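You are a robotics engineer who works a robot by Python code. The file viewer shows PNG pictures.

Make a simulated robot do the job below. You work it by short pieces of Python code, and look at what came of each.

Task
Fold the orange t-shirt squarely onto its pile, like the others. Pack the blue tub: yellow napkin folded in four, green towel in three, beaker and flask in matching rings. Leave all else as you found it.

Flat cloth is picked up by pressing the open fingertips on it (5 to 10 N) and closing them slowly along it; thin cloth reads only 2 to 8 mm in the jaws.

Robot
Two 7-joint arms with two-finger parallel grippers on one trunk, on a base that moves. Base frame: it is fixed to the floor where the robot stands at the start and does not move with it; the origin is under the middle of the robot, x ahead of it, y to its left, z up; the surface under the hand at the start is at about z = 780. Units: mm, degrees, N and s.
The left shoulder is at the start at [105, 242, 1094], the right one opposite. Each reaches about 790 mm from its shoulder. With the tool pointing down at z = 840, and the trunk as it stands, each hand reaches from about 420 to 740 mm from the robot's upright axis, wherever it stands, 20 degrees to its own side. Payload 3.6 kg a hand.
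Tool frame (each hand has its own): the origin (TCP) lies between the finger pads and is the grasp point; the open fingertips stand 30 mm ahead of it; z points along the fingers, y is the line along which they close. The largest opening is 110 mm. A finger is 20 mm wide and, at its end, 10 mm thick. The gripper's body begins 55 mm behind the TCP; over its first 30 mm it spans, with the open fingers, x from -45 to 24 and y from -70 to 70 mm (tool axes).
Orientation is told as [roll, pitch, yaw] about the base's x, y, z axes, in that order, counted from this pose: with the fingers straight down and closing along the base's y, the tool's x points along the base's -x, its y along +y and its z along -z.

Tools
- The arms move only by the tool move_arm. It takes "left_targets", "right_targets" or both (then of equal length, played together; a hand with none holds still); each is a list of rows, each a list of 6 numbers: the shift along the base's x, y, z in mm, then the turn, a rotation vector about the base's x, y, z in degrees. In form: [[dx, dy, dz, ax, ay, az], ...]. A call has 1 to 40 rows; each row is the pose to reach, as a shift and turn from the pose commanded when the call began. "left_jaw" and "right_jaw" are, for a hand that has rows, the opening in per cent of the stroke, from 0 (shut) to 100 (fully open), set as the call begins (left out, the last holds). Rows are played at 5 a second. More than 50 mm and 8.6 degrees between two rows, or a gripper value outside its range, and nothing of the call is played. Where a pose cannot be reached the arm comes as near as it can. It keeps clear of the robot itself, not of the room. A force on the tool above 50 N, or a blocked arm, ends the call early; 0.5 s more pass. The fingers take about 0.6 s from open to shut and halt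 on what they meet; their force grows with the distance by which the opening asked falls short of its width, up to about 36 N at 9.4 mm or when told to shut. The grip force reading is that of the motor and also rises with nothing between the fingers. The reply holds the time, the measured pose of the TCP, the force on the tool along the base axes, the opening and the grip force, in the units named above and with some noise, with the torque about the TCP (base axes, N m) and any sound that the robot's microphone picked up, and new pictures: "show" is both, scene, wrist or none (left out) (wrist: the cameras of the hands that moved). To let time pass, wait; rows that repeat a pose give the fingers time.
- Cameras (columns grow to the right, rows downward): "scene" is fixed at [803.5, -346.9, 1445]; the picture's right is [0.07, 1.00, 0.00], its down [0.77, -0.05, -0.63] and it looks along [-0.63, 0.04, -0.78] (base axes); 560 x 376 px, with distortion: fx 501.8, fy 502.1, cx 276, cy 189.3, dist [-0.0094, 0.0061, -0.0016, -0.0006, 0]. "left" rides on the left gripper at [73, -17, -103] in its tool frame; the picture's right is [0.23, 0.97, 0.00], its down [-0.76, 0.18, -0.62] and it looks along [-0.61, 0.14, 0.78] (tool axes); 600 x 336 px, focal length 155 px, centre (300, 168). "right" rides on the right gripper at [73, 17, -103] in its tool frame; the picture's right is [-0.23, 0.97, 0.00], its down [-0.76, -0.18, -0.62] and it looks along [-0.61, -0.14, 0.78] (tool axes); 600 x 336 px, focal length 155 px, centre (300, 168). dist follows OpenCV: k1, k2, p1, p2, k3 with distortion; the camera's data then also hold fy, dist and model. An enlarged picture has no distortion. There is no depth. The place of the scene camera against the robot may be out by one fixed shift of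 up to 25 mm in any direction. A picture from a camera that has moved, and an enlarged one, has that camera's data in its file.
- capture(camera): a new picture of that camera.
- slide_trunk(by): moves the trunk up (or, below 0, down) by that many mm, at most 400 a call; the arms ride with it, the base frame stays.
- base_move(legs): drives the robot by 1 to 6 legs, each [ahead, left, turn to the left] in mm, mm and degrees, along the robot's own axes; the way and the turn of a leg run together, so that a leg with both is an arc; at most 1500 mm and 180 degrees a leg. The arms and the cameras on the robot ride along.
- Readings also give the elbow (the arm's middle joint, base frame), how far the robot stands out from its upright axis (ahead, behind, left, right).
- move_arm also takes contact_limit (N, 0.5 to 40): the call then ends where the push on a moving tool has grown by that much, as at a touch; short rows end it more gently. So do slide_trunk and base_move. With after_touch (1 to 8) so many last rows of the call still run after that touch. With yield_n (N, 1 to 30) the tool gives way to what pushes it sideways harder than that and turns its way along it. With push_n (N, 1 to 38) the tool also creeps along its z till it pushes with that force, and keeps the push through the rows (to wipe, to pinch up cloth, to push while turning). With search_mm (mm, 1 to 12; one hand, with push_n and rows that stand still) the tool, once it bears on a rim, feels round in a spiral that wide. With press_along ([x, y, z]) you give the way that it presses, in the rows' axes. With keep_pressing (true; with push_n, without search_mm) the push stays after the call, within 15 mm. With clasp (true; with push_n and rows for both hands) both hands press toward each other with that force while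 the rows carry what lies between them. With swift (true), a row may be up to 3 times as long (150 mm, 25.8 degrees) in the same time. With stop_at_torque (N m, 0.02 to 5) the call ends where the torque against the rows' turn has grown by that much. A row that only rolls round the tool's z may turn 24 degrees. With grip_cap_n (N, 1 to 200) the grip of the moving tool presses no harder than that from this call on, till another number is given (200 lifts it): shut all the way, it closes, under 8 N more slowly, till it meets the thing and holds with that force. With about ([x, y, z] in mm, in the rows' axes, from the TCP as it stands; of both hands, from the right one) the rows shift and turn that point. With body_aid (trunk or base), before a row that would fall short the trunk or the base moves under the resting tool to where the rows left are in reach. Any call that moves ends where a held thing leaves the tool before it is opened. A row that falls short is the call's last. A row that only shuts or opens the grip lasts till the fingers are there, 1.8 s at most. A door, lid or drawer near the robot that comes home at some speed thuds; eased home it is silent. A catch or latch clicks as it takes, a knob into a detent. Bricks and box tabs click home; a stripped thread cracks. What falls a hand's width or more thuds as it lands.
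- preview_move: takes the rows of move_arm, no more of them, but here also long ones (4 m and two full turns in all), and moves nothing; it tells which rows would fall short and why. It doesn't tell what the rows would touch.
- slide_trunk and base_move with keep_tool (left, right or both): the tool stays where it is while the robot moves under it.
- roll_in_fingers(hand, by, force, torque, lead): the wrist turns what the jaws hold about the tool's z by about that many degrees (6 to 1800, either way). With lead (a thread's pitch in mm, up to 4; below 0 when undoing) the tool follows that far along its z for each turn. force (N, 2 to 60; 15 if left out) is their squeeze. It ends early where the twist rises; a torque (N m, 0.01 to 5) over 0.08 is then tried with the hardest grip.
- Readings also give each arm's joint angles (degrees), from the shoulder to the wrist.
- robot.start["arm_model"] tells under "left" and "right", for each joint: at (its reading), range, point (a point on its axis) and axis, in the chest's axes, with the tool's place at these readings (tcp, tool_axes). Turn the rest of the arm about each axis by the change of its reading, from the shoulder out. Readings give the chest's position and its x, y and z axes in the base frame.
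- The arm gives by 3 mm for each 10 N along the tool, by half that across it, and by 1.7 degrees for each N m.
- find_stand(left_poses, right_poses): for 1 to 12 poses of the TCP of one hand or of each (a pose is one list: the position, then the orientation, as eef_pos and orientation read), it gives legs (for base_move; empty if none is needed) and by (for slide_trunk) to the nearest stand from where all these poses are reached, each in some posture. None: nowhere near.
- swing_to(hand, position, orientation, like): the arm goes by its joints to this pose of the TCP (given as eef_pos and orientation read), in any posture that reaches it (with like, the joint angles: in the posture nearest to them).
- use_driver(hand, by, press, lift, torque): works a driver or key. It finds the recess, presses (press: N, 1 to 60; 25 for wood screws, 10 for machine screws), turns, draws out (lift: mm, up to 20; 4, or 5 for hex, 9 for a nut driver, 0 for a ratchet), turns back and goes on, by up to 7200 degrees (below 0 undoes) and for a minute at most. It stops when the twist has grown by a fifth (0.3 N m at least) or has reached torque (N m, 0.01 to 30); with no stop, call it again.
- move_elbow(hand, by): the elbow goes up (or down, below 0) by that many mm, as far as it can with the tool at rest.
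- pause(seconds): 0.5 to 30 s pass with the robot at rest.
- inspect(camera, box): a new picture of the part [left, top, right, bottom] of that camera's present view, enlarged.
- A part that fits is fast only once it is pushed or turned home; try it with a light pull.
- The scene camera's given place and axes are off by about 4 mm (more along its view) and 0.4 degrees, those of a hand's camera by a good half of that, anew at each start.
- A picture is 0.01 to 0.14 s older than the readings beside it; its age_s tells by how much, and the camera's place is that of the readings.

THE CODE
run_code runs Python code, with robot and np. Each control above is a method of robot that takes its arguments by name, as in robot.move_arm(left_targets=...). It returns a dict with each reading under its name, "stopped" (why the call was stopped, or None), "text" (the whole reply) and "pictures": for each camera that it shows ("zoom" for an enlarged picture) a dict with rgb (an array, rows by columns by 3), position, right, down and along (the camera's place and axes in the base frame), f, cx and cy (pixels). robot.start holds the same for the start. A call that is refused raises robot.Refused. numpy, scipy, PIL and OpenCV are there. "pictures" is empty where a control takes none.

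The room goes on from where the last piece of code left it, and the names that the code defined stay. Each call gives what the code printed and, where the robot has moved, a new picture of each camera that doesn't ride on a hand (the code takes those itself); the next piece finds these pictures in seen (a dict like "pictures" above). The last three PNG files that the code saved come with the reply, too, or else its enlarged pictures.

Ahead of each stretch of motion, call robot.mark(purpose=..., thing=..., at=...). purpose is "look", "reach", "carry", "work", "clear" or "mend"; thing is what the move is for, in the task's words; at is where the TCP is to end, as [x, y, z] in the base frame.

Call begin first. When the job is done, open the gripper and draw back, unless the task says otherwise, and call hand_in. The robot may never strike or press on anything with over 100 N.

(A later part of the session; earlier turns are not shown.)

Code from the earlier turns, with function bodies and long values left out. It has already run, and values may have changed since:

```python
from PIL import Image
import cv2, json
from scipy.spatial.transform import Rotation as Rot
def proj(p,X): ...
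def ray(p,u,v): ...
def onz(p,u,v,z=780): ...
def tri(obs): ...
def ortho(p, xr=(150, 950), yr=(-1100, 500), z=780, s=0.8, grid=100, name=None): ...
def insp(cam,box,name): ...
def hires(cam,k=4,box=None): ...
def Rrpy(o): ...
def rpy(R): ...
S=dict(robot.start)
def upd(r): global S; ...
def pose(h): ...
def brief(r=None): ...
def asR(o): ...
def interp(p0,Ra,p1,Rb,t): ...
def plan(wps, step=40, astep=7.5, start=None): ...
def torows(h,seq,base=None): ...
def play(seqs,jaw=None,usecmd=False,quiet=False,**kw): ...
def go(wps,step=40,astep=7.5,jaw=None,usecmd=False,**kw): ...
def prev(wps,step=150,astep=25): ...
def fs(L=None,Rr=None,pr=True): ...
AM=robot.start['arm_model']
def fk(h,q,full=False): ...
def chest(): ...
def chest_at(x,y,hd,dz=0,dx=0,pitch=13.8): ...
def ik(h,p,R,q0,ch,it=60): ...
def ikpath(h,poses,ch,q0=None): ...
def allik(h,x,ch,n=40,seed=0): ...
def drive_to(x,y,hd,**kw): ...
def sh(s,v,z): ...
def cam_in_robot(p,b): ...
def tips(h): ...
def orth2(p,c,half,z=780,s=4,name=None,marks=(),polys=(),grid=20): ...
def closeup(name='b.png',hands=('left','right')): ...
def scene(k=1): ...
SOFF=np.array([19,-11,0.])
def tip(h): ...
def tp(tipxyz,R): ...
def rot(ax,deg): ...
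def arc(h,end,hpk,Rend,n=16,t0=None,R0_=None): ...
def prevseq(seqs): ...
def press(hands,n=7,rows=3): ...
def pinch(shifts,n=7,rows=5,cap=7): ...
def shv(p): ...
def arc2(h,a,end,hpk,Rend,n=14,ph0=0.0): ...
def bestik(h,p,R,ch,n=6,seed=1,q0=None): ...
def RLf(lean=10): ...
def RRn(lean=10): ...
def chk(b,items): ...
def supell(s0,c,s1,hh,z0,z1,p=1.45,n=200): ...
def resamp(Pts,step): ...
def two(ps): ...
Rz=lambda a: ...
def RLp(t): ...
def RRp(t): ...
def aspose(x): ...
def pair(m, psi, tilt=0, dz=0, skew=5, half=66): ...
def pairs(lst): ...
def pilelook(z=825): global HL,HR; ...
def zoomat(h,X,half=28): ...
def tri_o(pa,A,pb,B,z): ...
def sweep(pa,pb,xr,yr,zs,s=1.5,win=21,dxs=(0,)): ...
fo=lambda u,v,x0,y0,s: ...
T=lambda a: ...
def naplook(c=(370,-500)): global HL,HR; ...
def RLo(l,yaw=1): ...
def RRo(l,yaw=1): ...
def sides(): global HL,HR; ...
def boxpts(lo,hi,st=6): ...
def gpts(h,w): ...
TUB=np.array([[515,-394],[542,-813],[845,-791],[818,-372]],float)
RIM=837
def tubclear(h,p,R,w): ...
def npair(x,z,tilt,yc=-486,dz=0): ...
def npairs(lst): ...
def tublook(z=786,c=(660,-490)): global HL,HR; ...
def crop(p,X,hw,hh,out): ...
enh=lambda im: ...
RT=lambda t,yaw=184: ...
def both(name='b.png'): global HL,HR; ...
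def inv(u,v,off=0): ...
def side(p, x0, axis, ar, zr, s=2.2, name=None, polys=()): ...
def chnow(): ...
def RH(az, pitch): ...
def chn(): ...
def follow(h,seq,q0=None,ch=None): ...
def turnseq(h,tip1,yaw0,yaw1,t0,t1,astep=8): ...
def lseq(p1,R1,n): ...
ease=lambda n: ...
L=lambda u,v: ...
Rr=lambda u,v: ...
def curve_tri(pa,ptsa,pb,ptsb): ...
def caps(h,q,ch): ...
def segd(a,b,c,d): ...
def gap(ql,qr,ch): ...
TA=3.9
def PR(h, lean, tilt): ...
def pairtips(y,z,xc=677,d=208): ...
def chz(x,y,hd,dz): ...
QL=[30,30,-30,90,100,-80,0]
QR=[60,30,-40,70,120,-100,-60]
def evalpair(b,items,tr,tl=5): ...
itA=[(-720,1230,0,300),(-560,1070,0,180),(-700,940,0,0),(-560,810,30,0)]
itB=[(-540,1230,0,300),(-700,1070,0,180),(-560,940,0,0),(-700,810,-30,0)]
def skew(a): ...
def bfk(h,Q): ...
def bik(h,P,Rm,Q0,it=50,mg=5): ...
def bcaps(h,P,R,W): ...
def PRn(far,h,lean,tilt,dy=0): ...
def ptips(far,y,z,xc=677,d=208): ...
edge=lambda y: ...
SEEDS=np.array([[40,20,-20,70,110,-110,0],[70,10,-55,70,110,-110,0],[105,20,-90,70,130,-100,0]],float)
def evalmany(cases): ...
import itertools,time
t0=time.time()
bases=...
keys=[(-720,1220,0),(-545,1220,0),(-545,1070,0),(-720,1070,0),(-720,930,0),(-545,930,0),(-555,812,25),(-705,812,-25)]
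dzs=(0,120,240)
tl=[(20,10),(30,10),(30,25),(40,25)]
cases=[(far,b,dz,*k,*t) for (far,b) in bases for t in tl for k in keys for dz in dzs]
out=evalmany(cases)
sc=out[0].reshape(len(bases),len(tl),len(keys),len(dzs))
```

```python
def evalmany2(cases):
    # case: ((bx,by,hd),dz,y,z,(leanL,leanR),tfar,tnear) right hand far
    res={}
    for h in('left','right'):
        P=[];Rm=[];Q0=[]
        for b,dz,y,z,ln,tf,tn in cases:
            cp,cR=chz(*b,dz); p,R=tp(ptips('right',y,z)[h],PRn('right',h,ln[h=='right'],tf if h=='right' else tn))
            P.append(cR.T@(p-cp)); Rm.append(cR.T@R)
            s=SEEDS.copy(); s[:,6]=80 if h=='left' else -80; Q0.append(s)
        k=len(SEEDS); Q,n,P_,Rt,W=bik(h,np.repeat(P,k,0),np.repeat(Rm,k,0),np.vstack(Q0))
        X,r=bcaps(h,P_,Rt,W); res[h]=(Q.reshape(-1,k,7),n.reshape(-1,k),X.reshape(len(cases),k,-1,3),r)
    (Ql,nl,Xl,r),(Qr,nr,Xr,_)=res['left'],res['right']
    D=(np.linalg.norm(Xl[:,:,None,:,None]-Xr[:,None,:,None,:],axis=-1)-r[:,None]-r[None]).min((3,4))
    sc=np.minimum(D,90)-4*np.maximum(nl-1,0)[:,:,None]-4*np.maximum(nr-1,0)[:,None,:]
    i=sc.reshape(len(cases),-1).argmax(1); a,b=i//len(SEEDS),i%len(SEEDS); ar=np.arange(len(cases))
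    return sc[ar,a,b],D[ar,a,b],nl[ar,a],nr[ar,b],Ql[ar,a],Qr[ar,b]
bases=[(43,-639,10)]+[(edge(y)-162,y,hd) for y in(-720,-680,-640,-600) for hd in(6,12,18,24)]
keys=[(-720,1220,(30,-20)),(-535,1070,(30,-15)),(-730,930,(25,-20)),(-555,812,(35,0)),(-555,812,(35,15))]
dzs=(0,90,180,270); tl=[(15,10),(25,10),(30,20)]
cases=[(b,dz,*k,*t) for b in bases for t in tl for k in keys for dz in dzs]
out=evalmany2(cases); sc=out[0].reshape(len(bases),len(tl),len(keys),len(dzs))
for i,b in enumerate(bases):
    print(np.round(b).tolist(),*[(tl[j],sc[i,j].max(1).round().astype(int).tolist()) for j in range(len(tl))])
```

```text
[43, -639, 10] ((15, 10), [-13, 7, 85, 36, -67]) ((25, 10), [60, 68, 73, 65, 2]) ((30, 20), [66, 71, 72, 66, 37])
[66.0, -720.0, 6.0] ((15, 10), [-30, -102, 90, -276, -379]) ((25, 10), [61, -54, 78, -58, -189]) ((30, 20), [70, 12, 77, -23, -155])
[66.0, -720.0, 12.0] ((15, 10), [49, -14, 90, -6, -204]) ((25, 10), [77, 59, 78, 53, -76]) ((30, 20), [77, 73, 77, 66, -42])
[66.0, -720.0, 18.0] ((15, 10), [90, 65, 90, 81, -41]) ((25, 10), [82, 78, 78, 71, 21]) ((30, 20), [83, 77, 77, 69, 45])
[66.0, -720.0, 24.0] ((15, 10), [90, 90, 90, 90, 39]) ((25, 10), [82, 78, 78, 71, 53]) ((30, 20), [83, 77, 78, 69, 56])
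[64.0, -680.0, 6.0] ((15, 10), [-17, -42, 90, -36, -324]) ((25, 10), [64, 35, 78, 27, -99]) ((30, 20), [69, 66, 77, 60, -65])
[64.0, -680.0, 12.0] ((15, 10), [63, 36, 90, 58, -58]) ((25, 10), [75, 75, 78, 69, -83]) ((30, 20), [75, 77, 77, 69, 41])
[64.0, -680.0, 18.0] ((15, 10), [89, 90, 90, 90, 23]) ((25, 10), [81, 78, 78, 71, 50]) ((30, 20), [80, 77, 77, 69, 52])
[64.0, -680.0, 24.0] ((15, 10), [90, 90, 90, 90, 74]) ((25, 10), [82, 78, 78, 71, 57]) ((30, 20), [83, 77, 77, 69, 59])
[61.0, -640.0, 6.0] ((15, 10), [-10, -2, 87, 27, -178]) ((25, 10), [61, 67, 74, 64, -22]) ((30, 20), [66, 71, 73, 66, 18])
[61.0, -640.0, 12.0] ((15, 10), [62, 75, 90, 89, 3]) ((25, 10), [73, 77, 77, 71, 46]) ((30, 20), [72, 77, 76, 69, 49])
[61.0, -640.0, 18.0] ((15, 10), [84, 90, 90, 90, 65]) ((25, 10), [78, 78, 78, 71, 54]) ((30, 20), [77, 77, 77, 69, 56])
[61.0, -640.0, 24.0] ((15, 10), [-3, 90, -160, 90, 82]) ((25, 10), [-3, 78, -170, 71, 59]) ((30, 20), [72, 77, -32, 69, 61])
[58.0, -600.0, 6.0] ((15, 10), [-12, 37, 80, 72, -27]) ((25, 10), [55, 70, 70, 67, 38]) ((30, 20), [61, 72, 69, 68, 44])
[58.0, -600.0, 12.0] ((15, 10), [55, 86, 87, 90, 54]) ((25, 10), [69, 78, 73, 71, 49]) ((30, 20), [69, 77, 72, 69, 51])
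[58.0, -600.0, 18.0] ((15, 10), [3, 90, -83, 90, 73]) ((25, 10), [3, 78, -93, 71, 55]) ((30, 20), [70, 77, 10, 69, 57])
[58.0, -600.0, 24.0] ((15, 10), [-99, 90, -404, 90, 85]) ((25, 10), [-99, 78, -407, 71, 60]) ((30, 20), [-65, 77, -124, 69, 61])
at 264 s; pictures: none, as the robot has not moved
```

```python
b=(60,-650,17)
keys=[(-740,1260,(30,-20)),(-720,1220,(30,-20)),(-535,1070,(30,-15)),(-730,930,(25,-20)),(-555,812,(35,0)),(-555,812,(35,15))]
dzs=(0,60,120,180,240)
cases=[(b,dz,*k,20,10) for k in keys for dz in dzs]; out=evalmany2(cases)
print(out[0].reshape(len(keys),-1).round())
tl0=tip('left'); tr0=tip('right'); print(tl0,tr0)
for pitch,az in[(90,-110),(75,-110),(60,-110),(75,-95)]:
  for tl1 in[(450,-540,1270),(420,-560,1260)]:
    N=14; sl=[tp(tl0+(np.array(tl1)-tl0)*s+np.array([0,35,0])*np.sin(np.pi*s),RH(-110+(az+110)*s,5+(pitch-5)*s)) for s in ease(N)]
    r=robot.preview_move(left_targets=torows('left',sl))
    print(pitch,az,tl1,follow('left',sl),'OK' if 'every row is in reach' in r['text'] else r['text'][:160].replace('\n',' '))
```

```text
[[ -60.   18.   52.   68.   73.]
 [  55.   70.   75.   78.   83.]
 [  90.   90.   90.   86.   59.]
 [  90.   90.   90.   87.   22.]
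 [  84.   83.    6. -144. -296.]
 [  59.   11.  -99. -241. -382.]]
[ 438.32348671 -590.48105245 1117.19052493] [ 444.15167657 -634.80209141 1271.08872102]
90 -110 (450, -540, 1270) ([115, 13, -78, 86, 162, -137, 10], np.float64(0.0), [323, -298, 1395]) OK
90 -110 (420, -560, 1260) ([115, 13, -78, 93, 161, -133, 14], np.float64(0.0), [324, -300, 1395]) OK
75 -110 (450, -540, 1270) ([107, 18, -69, 86, 161, -132, 5], np.float64(0.3), [326, -269, 1356]) OK
75 -110 (420, -560, 1260) ([106, 18, -69, 94, 159, -127, 9], np.float64(0.3), [327, -268, 1352]) OK
60 -110 (450, -540, 1270) ([98, 22, -61, 86, 161, -126, -1], np.float64(0.4), [324, -248, 1313]) OK
60 -110 (420, -560, 1260) ([97, 22, -61, 95, 157, -120, 3], np.float64(0.4), [324, -245, 1304]) OK
75 -95 (450, -540, 1270) ([108, 20, -70, 90, 156, -126, 17], np.float64(0.2), [320, -259, 1359]) OK
75 -95 (420, -560, 1260) ([108, 20, -70, 98, 154, -121, 21], np.float64(0.3), [321, -259, 1357]) OK
at 264 s; pictures: scene
```

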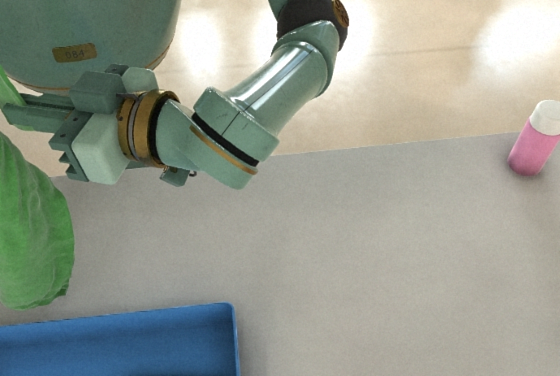

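```python
N=15; tl1=np.array([440,-490,1285.]); tr1=np.array([438,-620,1208.]); Rr0=pose('right')[1]
sl=[tp(tl0+(tl1-tl0)*s+np.array([0,28,-8])*np.sin(np.pi*s),RH(-110+5*s,5+80*s)) for s in ease(N)]
sr=[tp(tr0+(tr1-tr0)*s**1.5+np.array([0,-10,0])*np.sin(np.pi*s),Rr0) for s in ease(N)]
print([round(np.linalg.norm(a[0]+30*a[1][:,2]-b_[0]-30*b_[1][:,2])) for a,b_ in zip(sl,sr)])
fl=follow('left',sl); fr=follow('right',sr); print(fl,fr,gap(fl[0],fr[0],chn()))
if prevseq({'left':sl,'right':sr}):
    robot.mark(purpose='carry',thing='green towel',at=sl[-1][0].round().tolist())
    play({'left':sl,'right':sr})
    both('a.png'); PS=scene(2); Image.fromarray(enh(PS['rgb'])).save('b.png')
```

```text
[158, 154, 150, 147, 144, 142, 140, 138, 137, 137, 138, 140, 144, 148, 151]
([126, 26, -91, 92, 162, -119, -5], np.float64(9.4), [276, -241, 1433]) ([85, 28, -53, 107, 148, -127, -160], np.float64(0.1), [435, -940, 1248]) 54.09891400767938
every row is in reach
t 267.6 stopped: None base [42.9, -639.0, 10.1] trunk [-393.0, 370.0]
  left [442.4, -487.1, 1313.7] [0.3, -4.7, -104.9] F [-0.3, -0.4, -0.8] w 3.0 gf 22.2 elb [281.0, -245.0, 1428.1] q [125, 25, -89, 91, 164, -123, -2]
  right [444.2, -630.9, 1235.1] [0.0, 24.8, -63.0] F [0.8, -0.2, -0.2] w 4.2 gf 36.2 elb [436.1, -940.1, 1247.9] q [85, 28, -53, 107, 148, -127, -161]
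  > left joints allow a turn about the tool's z of: [0.0, -10.0]
  > right joints allow a turn about the tool's z of: [360.0, -40.0]
at 270 s; pictures: scene, a.png, b.png
```

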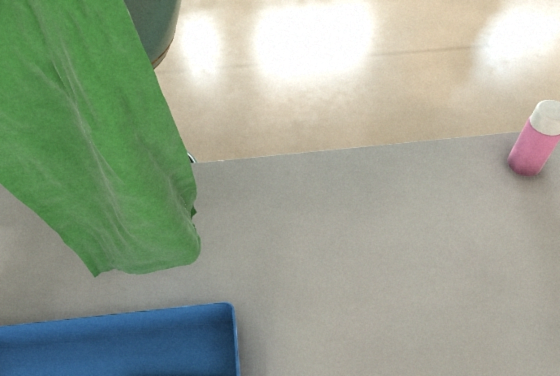

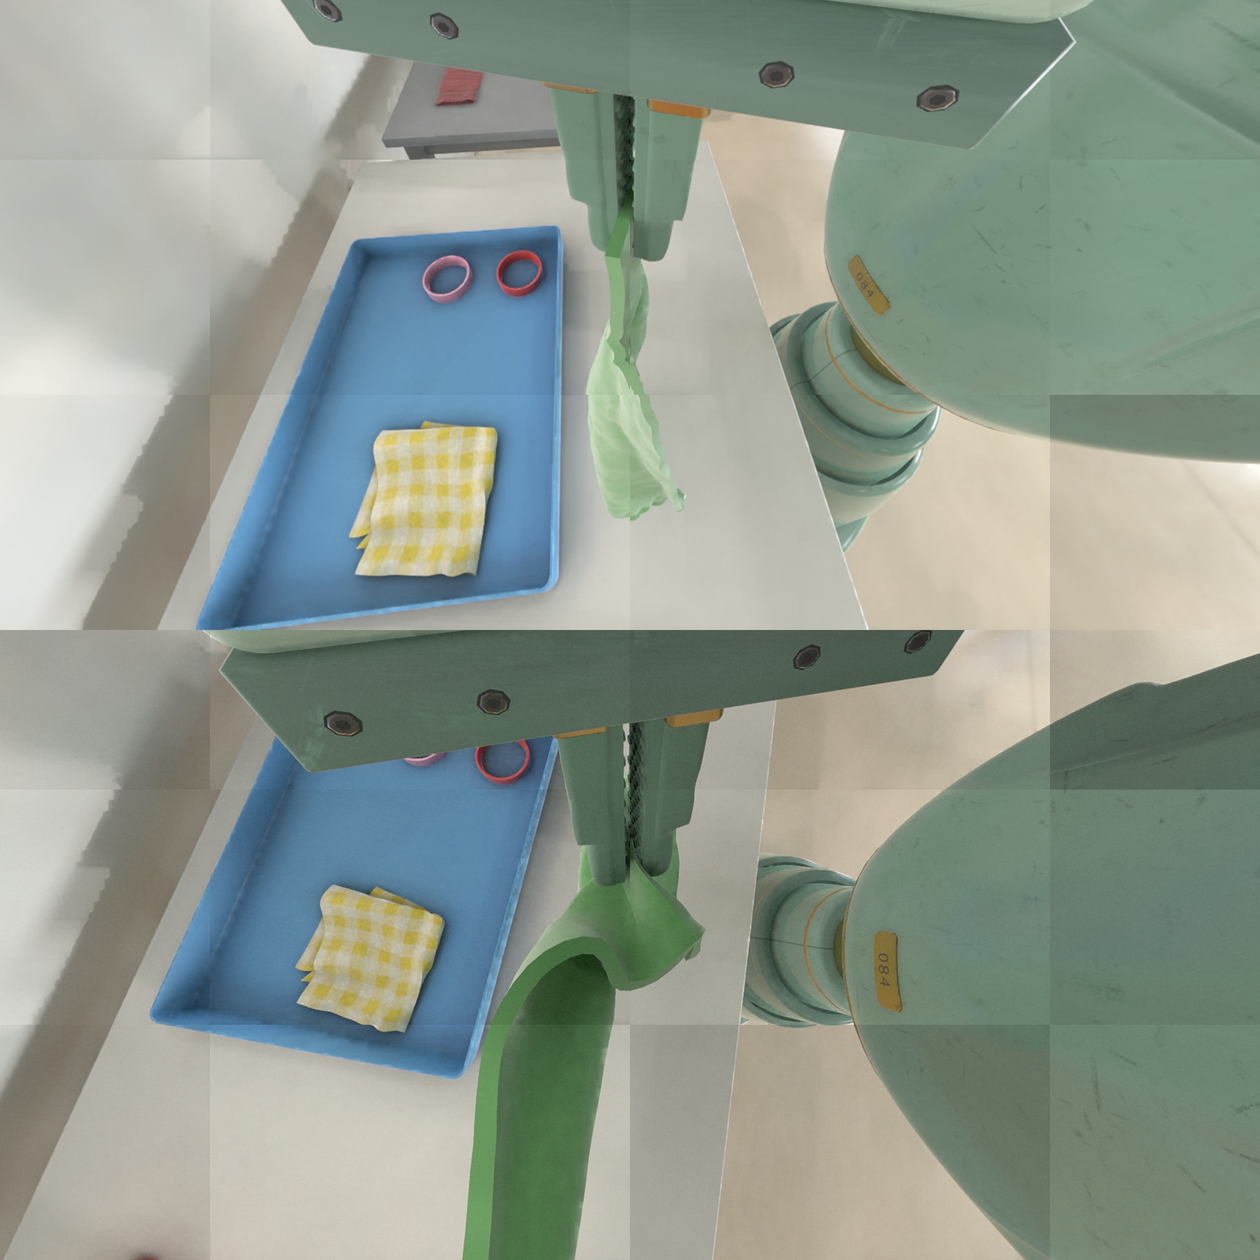

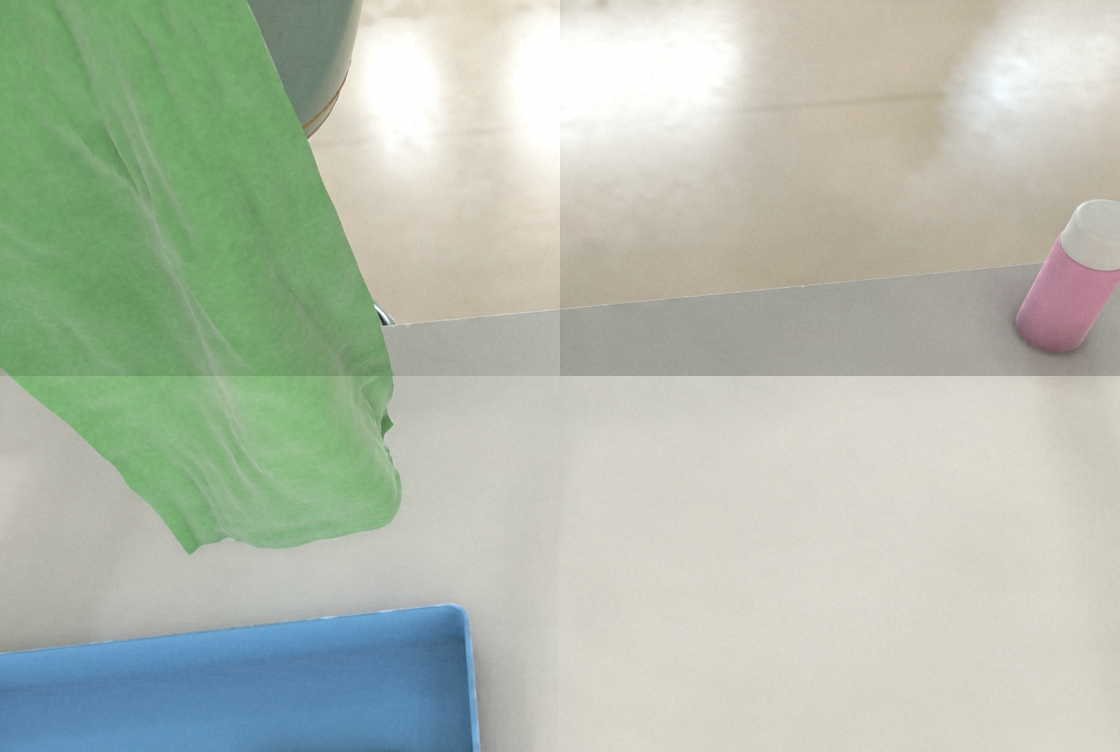

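```python
from scipy.interpolate import PchipInterpolator as PC
def spl(keys,n):
    K=np.array(keys,float); f=PC(K[:,0],K[:,1:]); return f(np.arange(1,n+1)/n)
t0_=tip('right')
keys=[[0,*t0_,25,297],[0.08,445,-635,1232,25,295],[0.2,440,-700,1215,22,268],[0.52,420,-740,1130,12,180],[0.72,405,-725,1090,-8,128],[0.87,400,-700,1072,-38,92],[1,400,-680,1065,-65,72]]
N=36; sr=[tp(v[:3],RT(v[3],v[4])) for v in spl(keys,N)]
def steps(h,sq):
    a=[pose(h)]+list(sq)
    return round(max(np.linalg.norm(y[0]-x[0]) for x,y in zip(a,a[1:])),1),round(max(np.degrees(Rot.from_matrix(y[1]@x[1].T).magnitude()) for x,y in zip(a,a[1:])),1)
print(steps('right',sr),follow('right',sr))
prevseq({'right':sr})
```

```text
(np.float64(19.0), np.float64(9.2)) ([51, 75, -76, 142, 53, -18, 19], np.float64(12.8), [264, -1143, 1210])
right hand would fall short: row 28, 29, 30, 31, 32, 33, 34, 35, 36 (row 28: joint 6, 7 at its end (1 is at the shoulder); short by 3.0 mm and 144.0 degrees; the last pose is in reach with the trunk moved by 50.0 mm; with body_aid the robot looks for a place from which the rows are in reach)
at 270 s; pictures: scene
```

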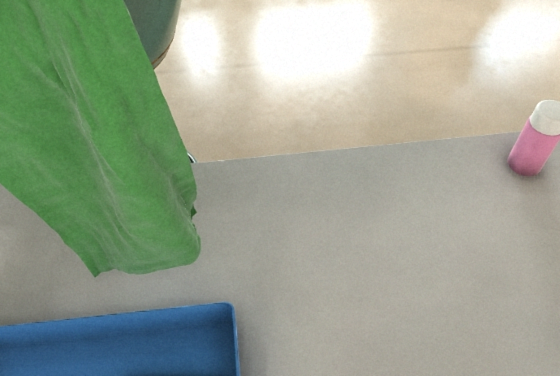

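```python
keys=[[0,*t0_,25,297],[0.16,446,-636,1232,25,294],[0.42,448,-705,1212,22,264],[1,450,-760,1130,10,180]]
N=18; sr=[tp(v[:3],RT(v[3],v[4])) for v in spl(keys,N)]
sr=[pose('right')]+sr
print(steps('right',sr),follow('right',sr))
if prevseq({'right':sr}):
    robot.mark(purpose='clear',thing='green towel (bunched corner)',at=sr[-1][0].round().tolist())
    play({'right':sr},jaw={'right':42})
    HL=hires('left',4,(150,0,450,252)); HR=hires('right',4,(0,0,600,336)); PS=scene(4)
    Image.fromarray(enh(HL['rgb'][0:900,600:1800][::-1,::-1])).save('a.png')
    Image.fromarray(enh(HR['rgb'][::-1,::-1])).resize((1600,896),Image.LANCZOS).save('b.png')
    Image.fromarray(enh(PS['rgb'][0:1300,0:1200])).save('c.png')
```

```text
(np.float64(18.5), np.float64(9.2)) ([103, 50, -85, 130, 131, -118, -51], np.float64(0.3), [387, -1046, 1313])
every row is in reach
Traceback (most recent call last):
  File "code107", line 7, in <module>
    play({'right':sr},jaw={'right':42})
    ~~~~^^^^^^^^^^^^^^^^^^^^^^^^^^^^^^^
  File "code5", line 53, in play
    r=upd(robot.move_arm(**args))
          ~~~~~~~~~~~~~~^^^^^^^^
Refused: row 17 steps farther than a row can; nothing moved
at 270 s; pictures: scene
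```

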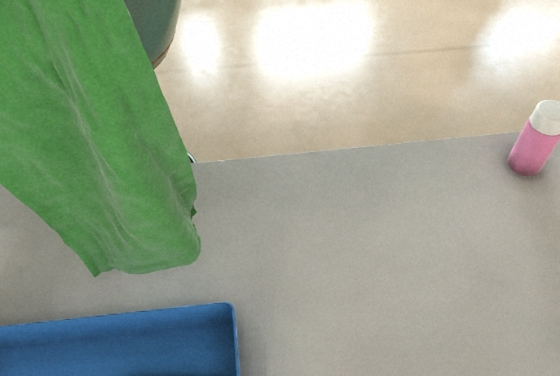

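```python
N=20; sr=[tp(v[:3],RT(v[3],v[4])) for v in spl(keys,N)]
sr=[pose('right')]+sr
print(steps('right',sr))
robot.mark(purpose='clear',thing='green towel (bunched corner)',at=sr[-1][0].round().tolist())
play({'right':sr},jaw={'right':42})
HL=hires('left',4,(150,0,450,252)); HR=hires('right',4,(0,0,600,336)); PS=scene(4)
Image.fromarray(enh(HL['rgb'][0:900,600:1800][::-1,::-1])).save('a.png')
Image.fromarray(enh(HR['rgb'][::-1,::-1])).resize((1600,896),Image.LANCZOS).save('b.png')
Image.fromarray(enh(PS['rgb'][0:1300,0:1200])).save('c.png')
```

```text
(np.float64(16.6), np.float64(8.3))
t 274.8 stopped: None base [42.8, -639.0, 10.1] trunk [-393.0, 370.0]
  left [441.8, -487.4, 1313.0] [0.3, -4.7, -104.9] F [-0.4, -0.3, -0.6] w 3.0 gf 22.3 elb [281.0, -245.0, 1428.1] q [125, 25, -89, 91, 164, -123, -2]
  right [444.7, -760.0, 1159.3] [-0.1, 10.1, 179.8] F [0.0, 0.0, -0.1] w 46.5 gf 0.0 elb [387.1, -1046.9, 1314.0] q [103, 50, -85, 130, 131, -117, -50]
  > right joints allow a turn about the tool's z of: [250.0, -150.0]
at 280 s; pictures: scene, a.png, b.png, c.png
```

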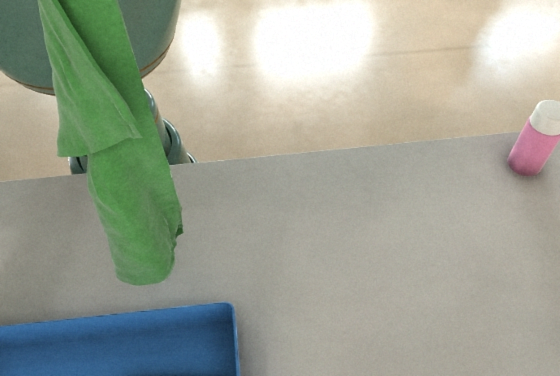

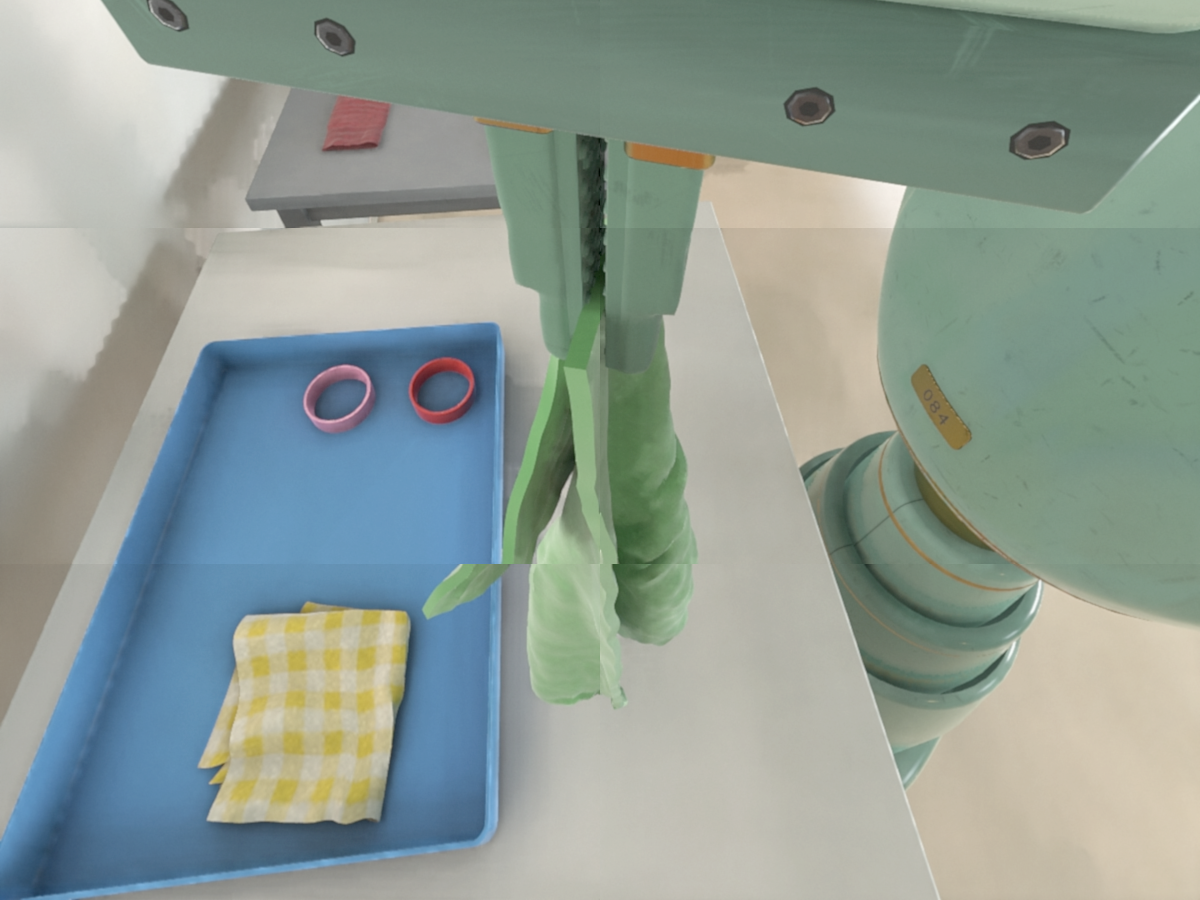

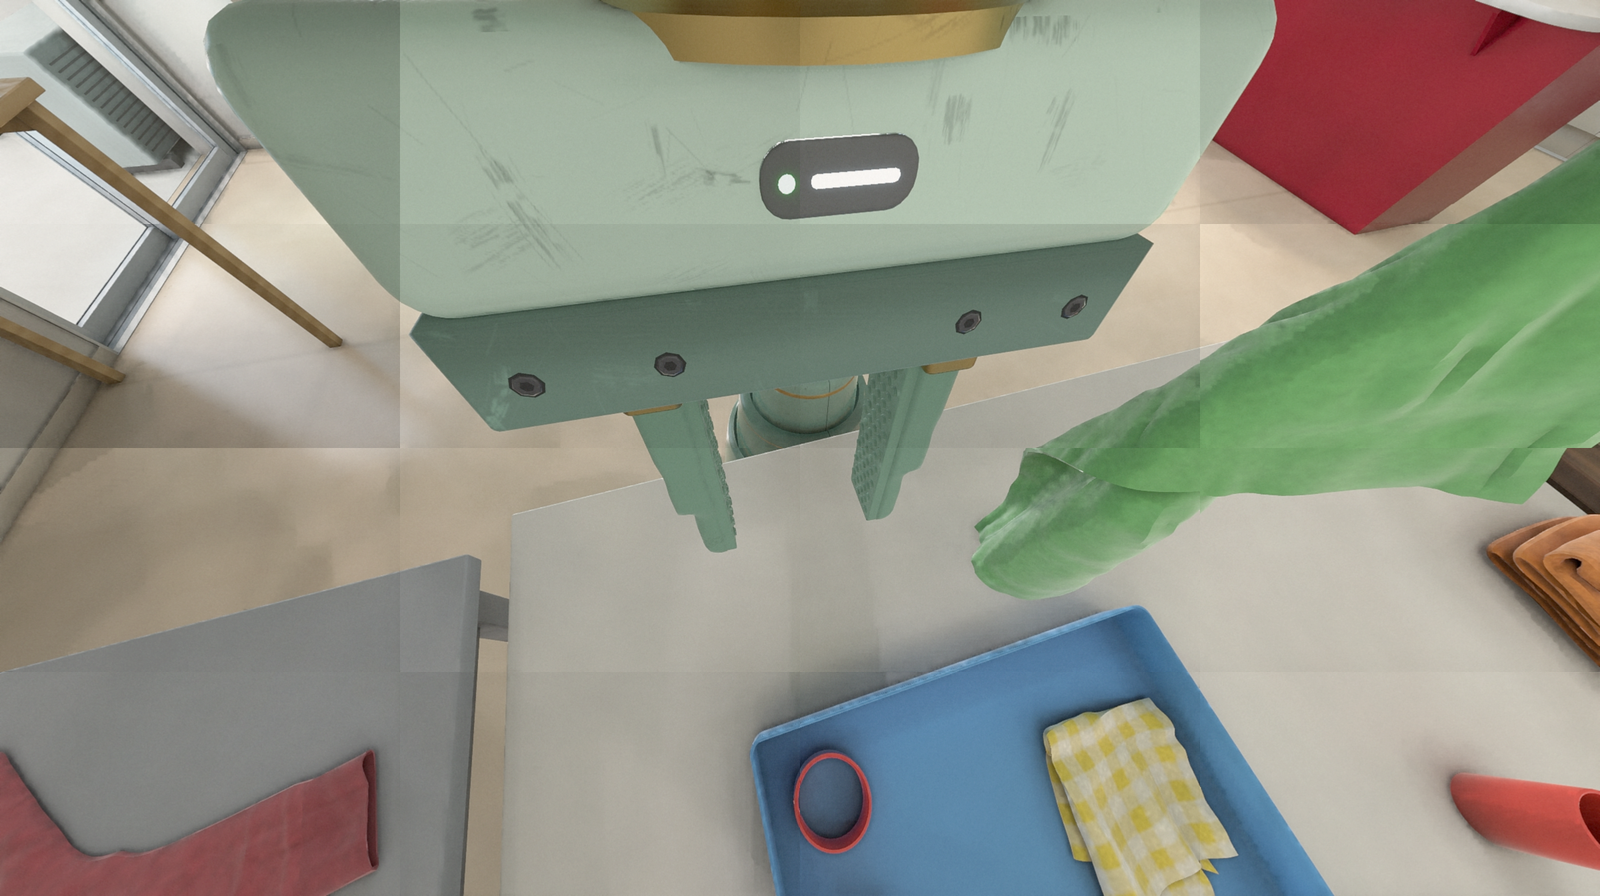

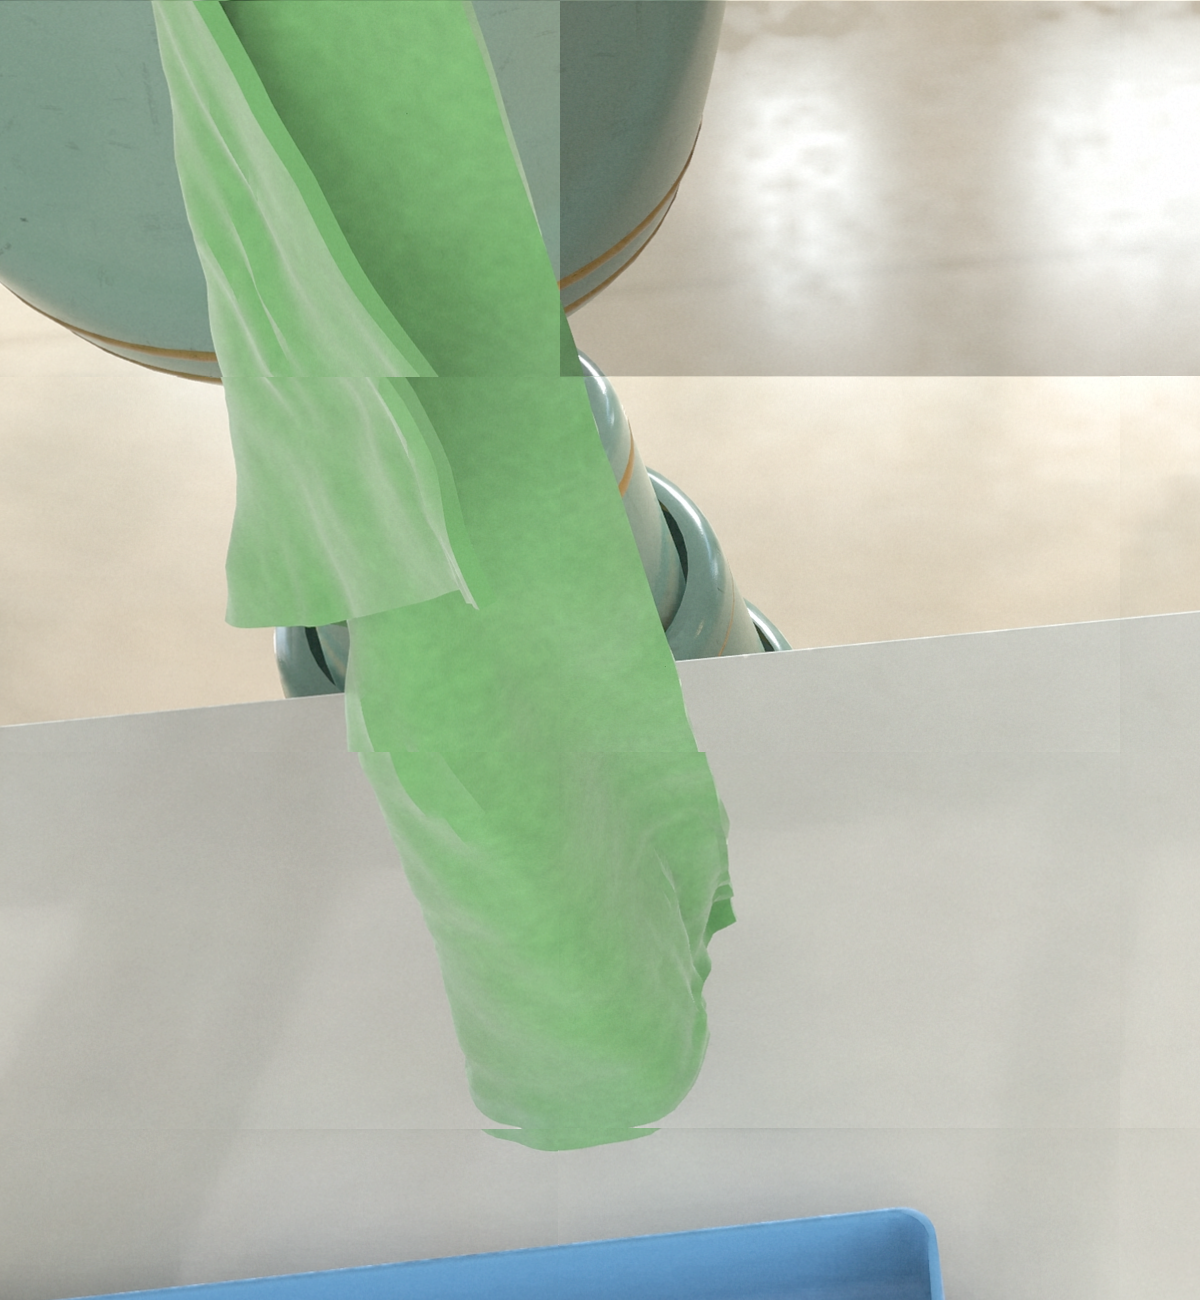

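```python
L=lambda u,v:(HL,1799-u,899-v); Rr=lambda u,v:(HR,2399-u*1.5,1343-v*1.5)
X,e=tri([L(427,613),(PS,486,605),Rr(1524,503)]); print(X,e); C1=X
print('long edge')
for o in curve_tri(PS,[(440,597),(400,607),(350,618),(290,626),(230,625)],HR,[Rr(*a)[1:] for a in[(1524,503),(1470,498),(1415,486),(1340,490),(1265,495),(1200,492)]]): print(o)
print('short edge')
for o in curve_tri(PS,[(466,560),(446,490),(420,410),(350,300),(290,170),(230,50)],HL,[L(*a)[1:] for a in[(427,613),(440,592),(465,568),(490,566),(508,562),(512,515),(530,460),(548,400),(556,360)]]): print(o)
print(tip('left'))
```

```text
[ 507.16183016 -467.43594077 1124.58137028] [array([-1.4, 14.3]), array([ 26., -10.]), array([  0.6, -10.2])]
long edge
(array([ 481.5, -493.2, 1099. ]), np.float64(0.2))
(array([ 477.6, -505. , 1092.3]), np.float64(0.1))
(array([ 471.9, -520.4, 1083.4]), np.float64(0.1))
(array([ 463.7, -539. , 1074.4]), np.float64(8.0))
(array([ 466.8, -550.1, 1081.8]), np.float64(26.8))
short edge
(array([ 478. , -485.4, 1107.4]), np.float64(0.3))
(array([ 475.7, -485.3, 1127.7]), np.float64(0.5))
(array([ 473.1, -485.9, 1149.4]), np.float64(0.3))
(array([ 466.6, -495.1, 1174.9]), np.float64(0.9))
(array([ 459.8, -500.3, 1202.8]), np.float64(0.9))
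(array([ 454.5, -505.4, 1226.8]), np.float64(0.6))
[ 441.31973364 -489.81586002 1283.10128825]
at 280 s; pictures: none, as the robot has not moved
```

```python
X,e=tri([L(427,613),(PS,486,605)]); print(X,e); C1=X
tl0=tip('left'); off=C1-tl0; tr0=tip('right')
print('bottom',[ (lambda d:(PS['position']+d*(x-PS['position'][0])/d[0]).round())(ray(PS,555,1150)) for x in(440,460,475)])
def Rtilt(yaw,fw,ln): return rot([1,0,0],-ln)@rot([0,1,0],-fw)@Rrpy([0,0,yaw])
def mk(tl1,yaw1,fw,ln,N=24,back=80,pit=25):
    sl=[tp(tl0+(np.array(tl1)-tl0)*s,Rtilt(-105+(yaw1+105)*s,-1+(fw+1)*min(1,2*s),4.6+(ln-4.6)*min(1,2*s))) for s in ease(N)]
    th=yaw1+105; c=np.array(tl1)+Rz(th)@off; az=-110+th; R=RH(az,pit); tg=c+[0,0,22]+22*R[:,2]; tpre=tg-back*R[:,2]
    keys=[[0,*tr0,10,180],[0.5,*((tr0+tpre)/2+[20,-15,0]),-14,(180+az)/2-4],[1,*tpre,pit-90,az]]
    sr=[tp(v[:3],RT(v[3],v[4])) for v in spl(keys,N)]
    return sl,sr,tp(tg,R)
for tl1 in[(520,-520,1283),(560,-540,1283),(500,-470,1283)]:
  for yaw1,fw,ln in[(35,10,5),(50,10,5),(50,5,0),(65,10,5),(50,15,10)]:
    sl,sr,g=mk(tl1,yaw1,fw,ln)
    r=robot.preview_move(left_targets=torows('left',sl),right_targets=torows('right',sr)); fr=follow('right',sr)
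    print(tl1,yaw1,fw,ln,follow('left',sl)[:2],fr[:2],follow('right',[g],fr[0])[:2],'OK' if 'every row is in reach' in r['text'] else r['text'][:170].replace('\n',' '))
```

```text
[ 508.29953247 -468.12036889 1122.48150512] [array([ 0.2, 14.8]), array([24.4,  0.4])]
bottom [array([ 440., -543.,  754.]), array([ 460., -533.,  790.]), array([ 475., -526.,  817.])]
(520, -520, 1283) 35 10 5 ([142, 12, -119, 80, 161, -90, 106], np.float64(3.4)) ([116, 3, -107, 138, 76, -118, 162], np.float64(0.4)) ([107, 5, -110, 124, 59, -104, 146], np.float64(0.0)) right hand would fall short: row 24 (row 24: the arm would meet the robot's body; short by 11.0 mm and 5.0 degrees; the last pose is in reach with the trunk moved by -100
(520, -520, 1283) 50 10 5 ([142, 11, -120, 80, 162, -89, 120], np.float64(3.4)) ([84, 23, -85, 142, 58, -107, 114], np.float64(28.7)) ([79, 22, -88, 131, 42, -93, 104], np.float64(0.2)) right hand would fall short: row 23, 24 (row 23: joint 4 at its end (1 is at the shoulder); short by 14.0 mm and 8.0 degrees; the last pose is in reach with the trunk mov
(520, -520, 1283) 50 5 0 ([135, 9, -110, 72, 162, -108, 130], np.float64(4.3)) ([84, 23, -85, 142, 58, -107, 114], np.float64(28.7)) ([79, 22, -88, 131, 42, -93, 104], np.float64(0.2)) right hand would fall short: row 23, 24 (row 23: joint 4 at its end (1 is at the shoulder); short by 14.0 mm and 8.0 degrees; the last pose is in reach with the trunk mov
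(520, -520, 1283) 65 10 5 ([142, 11, -120, 80, 162, -89, 135], np.float64(3.4)) ([77, 44, -76, 142, 55, -66, 73], np.float64(27.8)) ([72, 33, -79, 132, 43, -68, 75], np.float64(0.2)) right hand would fall short: row 24 (row 24: joint 4 at its end (1 is at the shoulder); short by 12.0 mm and 7.0 degrees; the last pose is in reach with the trunk moved b
(520, -520, 1283) 50 15 10 ([143, 16, -119, 87, 155, -79, 120], np.float64(2.5)) ([84, 23, -85, 142, 58, -107, 114], np.float64(28.7)) ([79, 22, -88, 131, 42, -93, 104], np.float64(0.2)) right hand would fall short: row 23, 24 (row 23: joint 4 at its end (1 is at the shoulder); short by 14.0 mm and 8.0 degrees; the last pose is in reach with the trunk mov
(560, -540, 1283) 35 10 5 ([135, 5, -117, 65, 162, -96, 105], np.float64(3.3)) ([108, 14, -104, 138, 66, -114, 148], np.float64(0.4)) ([102, 14, -107, 123, 52, -98, 134], np.float64(0.0)) OK
(560, -540, 1283) 50 10 5 ([135, 5, -117, 65, 162, -96, 120], np.float64(3.3)) ([89, 35, -88, 142, 50, -90, 106], np.float64(13.4)) ([84, 28, -91, 128, 40, -80, 100], np.float64(0.2)) right hand would fall short: row 24 (row 24: joint 4 at its end (1 is at the shoulder); short by 5.0 mm and 3.0 degrees; the last pose is in reach with the trunk moved by
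(560, -540, 1283) 50 5 0 ([129, 0, -107, 54, 162, -115, 129], np.float64(4.2)) ([89, 35, -88, 142, 50, -90, 106], np.float64(13.4)) ([84, 28, -91, 128, 40, -80, 100], np.float64(0.2)) right hand would fall short: row 24 (row 24: joint 4 at its end (1 is at the shoulder); short by 5.0 mm and 3.0 degrees; the last pose is in reach with the trunk moved by
(560, -540, 1283) 65 10 5 ([135, 5, -117, 65, 162, -96, 135], np.float64(3.3)) ([85, 52, -84, 142, 49, -55, 73], np.float64(0.4)) ([81, 39, -86, 128, 43, -54, 73], np.float64(0.0)) OK
(560, -540, 1283) 50 15 10 ([138, 9, -119, 74, 157, -82, 117], np.float64(2.4)) ([89, 35, -88, 142, 50, -90, 106], np.float64(13.4)) ([84, 28, -91, 128, 40, -80, 100], np.float64(0.2)) right hand would fall short: row 24 (row 24: joint 4 at its end (1 is at the shoulder); short by 5.0 mm and 3.0 degrees; the last pose is in reach with the trunk moved by
(500, -470, 1283) 35 10 5 ([144, 21, -120, 88, 159, -90, 105], np.float64(3.5)) ([122, -9, -107, 129, 79, -113, 165], np.float64(0.4)) ([113, -7, -112, 116, 64, -101, 151], np.float64(0.0)) right hand would fall short: row 23, 24 (row 23: the arm would meet the robot's body; short by 5.0 mm and 2.0 degrees; the last pose is in reach with the trunk moved by -
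(500, -470, 1283) 50 10 5 ([146, 19, -124, 88, 161, -87, 117], np.float64(3.5)) ([103, 12, -100, 141, 58, -106, 135], np.float64(0.4)) ([98, 9, -103, 125, 46, -91, 125], np.float64(0.0)) right hand would fall short: row 24 (row 24: the arm would meet the robot's body; short by 4.0 mm and 2.0 degrees; the last pose is in reach with the trunk moved by -50.0
(500, -470, 1283) 50 5 0 ([139, 17, -115, 81, 162, -104, 127], np.float64(4.4)) ([103, 12, -100, 141, 58, -106, 135], np.float64(0.4)) ([98, 9, -103, 125, 46, -91, 125], np.float64(0.0)) right hand would fall short: row 24 (row 24: the arm would meet the robot's body; short by 4.0 mm and 2.0 degrees; the last pose is in reach with the trunk moved by -50.0
(500, -470, 1283) 65 10 5 ([147, 19, -125, 88, 162, -86, 131], np.float64(3.5)) ([86, 32, -86, 142, 49, -77, 92], np.float64(10.8)) ([81, 23, -89, 128, 40, -72, 89], np.float64(0.3)) OK
(500, -470, 1283) 50 15 10 ([145, 26, -120, 94, 153, -80, 120], np.float64(2.6)) ([103, 12, -100, 141, 58, -106, 135], np.float64(0.4)) ([98, 9, -103, 125, 46, -91, 125], np.float64(0.0)) right hand would fall short: row 24 (row 24: the arm would meet the robot's body; short by 4.0 mm and 2.0 degrees; the last pose is in reach with the trunk moved by -50.0
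at 282 s; pictures: scene
```

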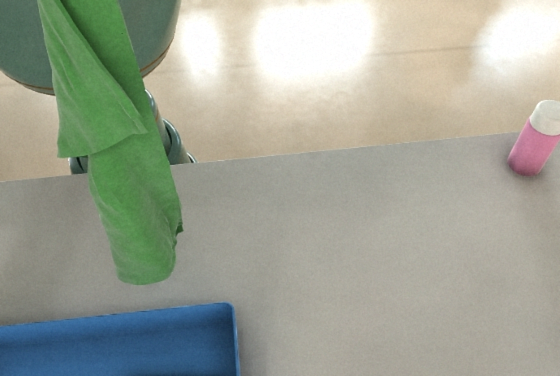

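```python
def snap(specs):
    out=[]
    for cam,box in specs:
        z=dict(robot.inspect(camera=cam,box=box)['pictures']['zoom'])
        if cam=='scene': z['position']=z['position']+SOFF
        out.append(z)
    return out
ims=[]
for k in range(3):
    a,b_=snap([('scene',[20,20,230,161]),('left',[240,30,400,120])]); ims.append(np.hstack([cv2.resize(a['rgb'],(500,336)),enh(b_['rgb'])]))
Image.fromarray(np.vstack(ims)).save('a.png'); ZA,ZB=a,b_
print(a['rgb'].shape,b_['rgb'].shape)
```

```text
(375, 560, 3) (336, 600, 3)
at 282 s; pictures: a.png
```

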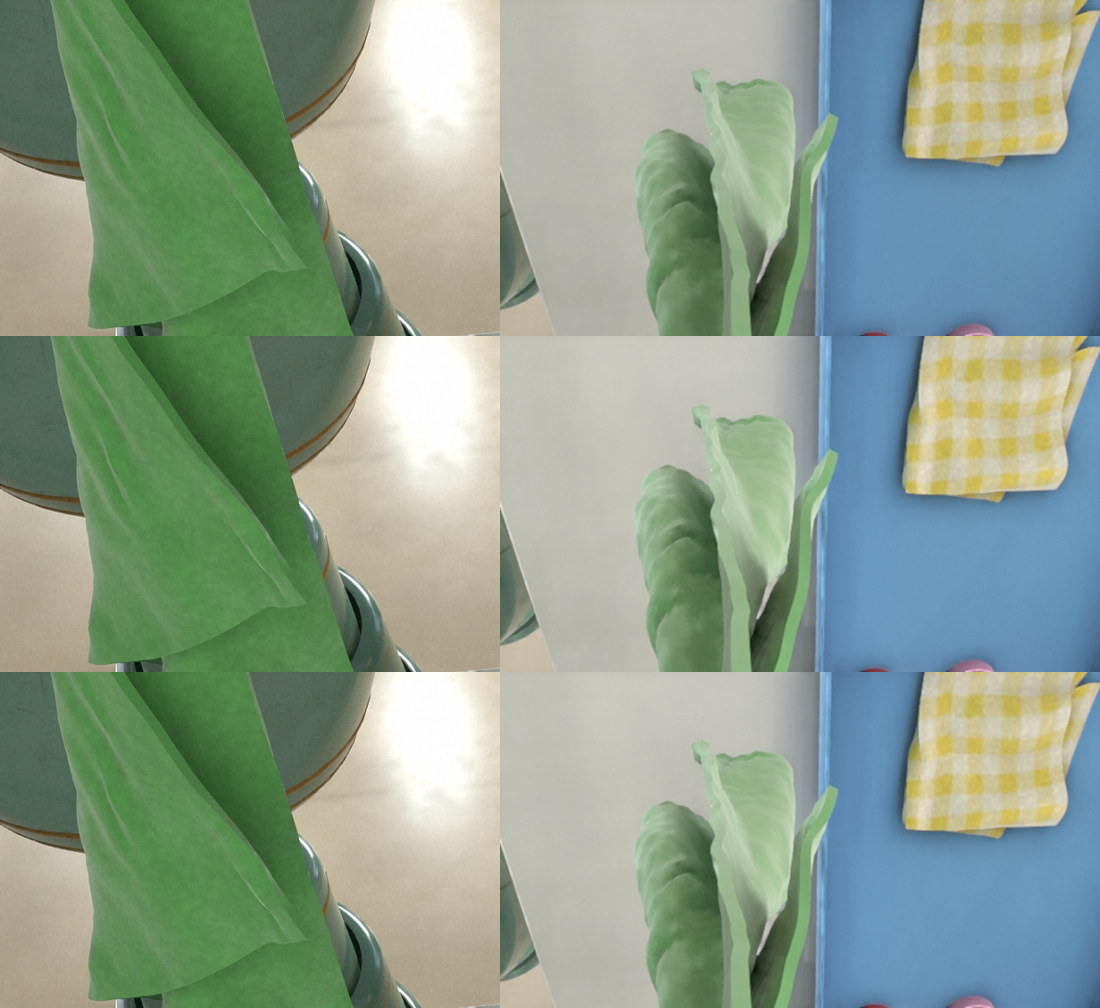

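```python
k_=560/500
X,e=tri([(ZA,305*k_,268*k_),(ZB,333,116)]); print(X,e)
for o in curve_tri(ZA,[(290*k_,235*k_),(265*k_,200*k_),(230*k_,150*k_),(190*k_,95*k_),(150*k_,35*k_)],ZB,[(333,116),(318,140),(306,170),(302,200),(303,240),(296,290),(285,335)]): print(o)
HR=hires('right',4,(0,0,200,252)); PS=scene(4); HL=hires('left',4,(150,0,450,252))
Image.fromarray(enh(HR['rgb'][300:1100,0:900][::-1,::-1])).save('b.png')
Image.fromarray(enh(PS['rgb'][0:1300,0:1200])).save('c.png')
```

```text
[ 484.08439121 -450.72849413 1120.29460634] [array([ 6.2, -0. ]), array([0.2, 6. ])]
(array([ 476.2, -457.2, 1130.6]), np.float64(0.2))
(array([ 471.3, -464.3, 1144.4]), np.float64(0.0))
(array([ 468.8, -472.3, 1166.4]), np.float64(0.2))
(array([ 466.8, -480.7, 1189.5]), np.float64(0.2))
(array([ 462.8, -488.8, 1211.3]), np.float64(0.0))
at 282 s; pictures: b.png, c.png
```

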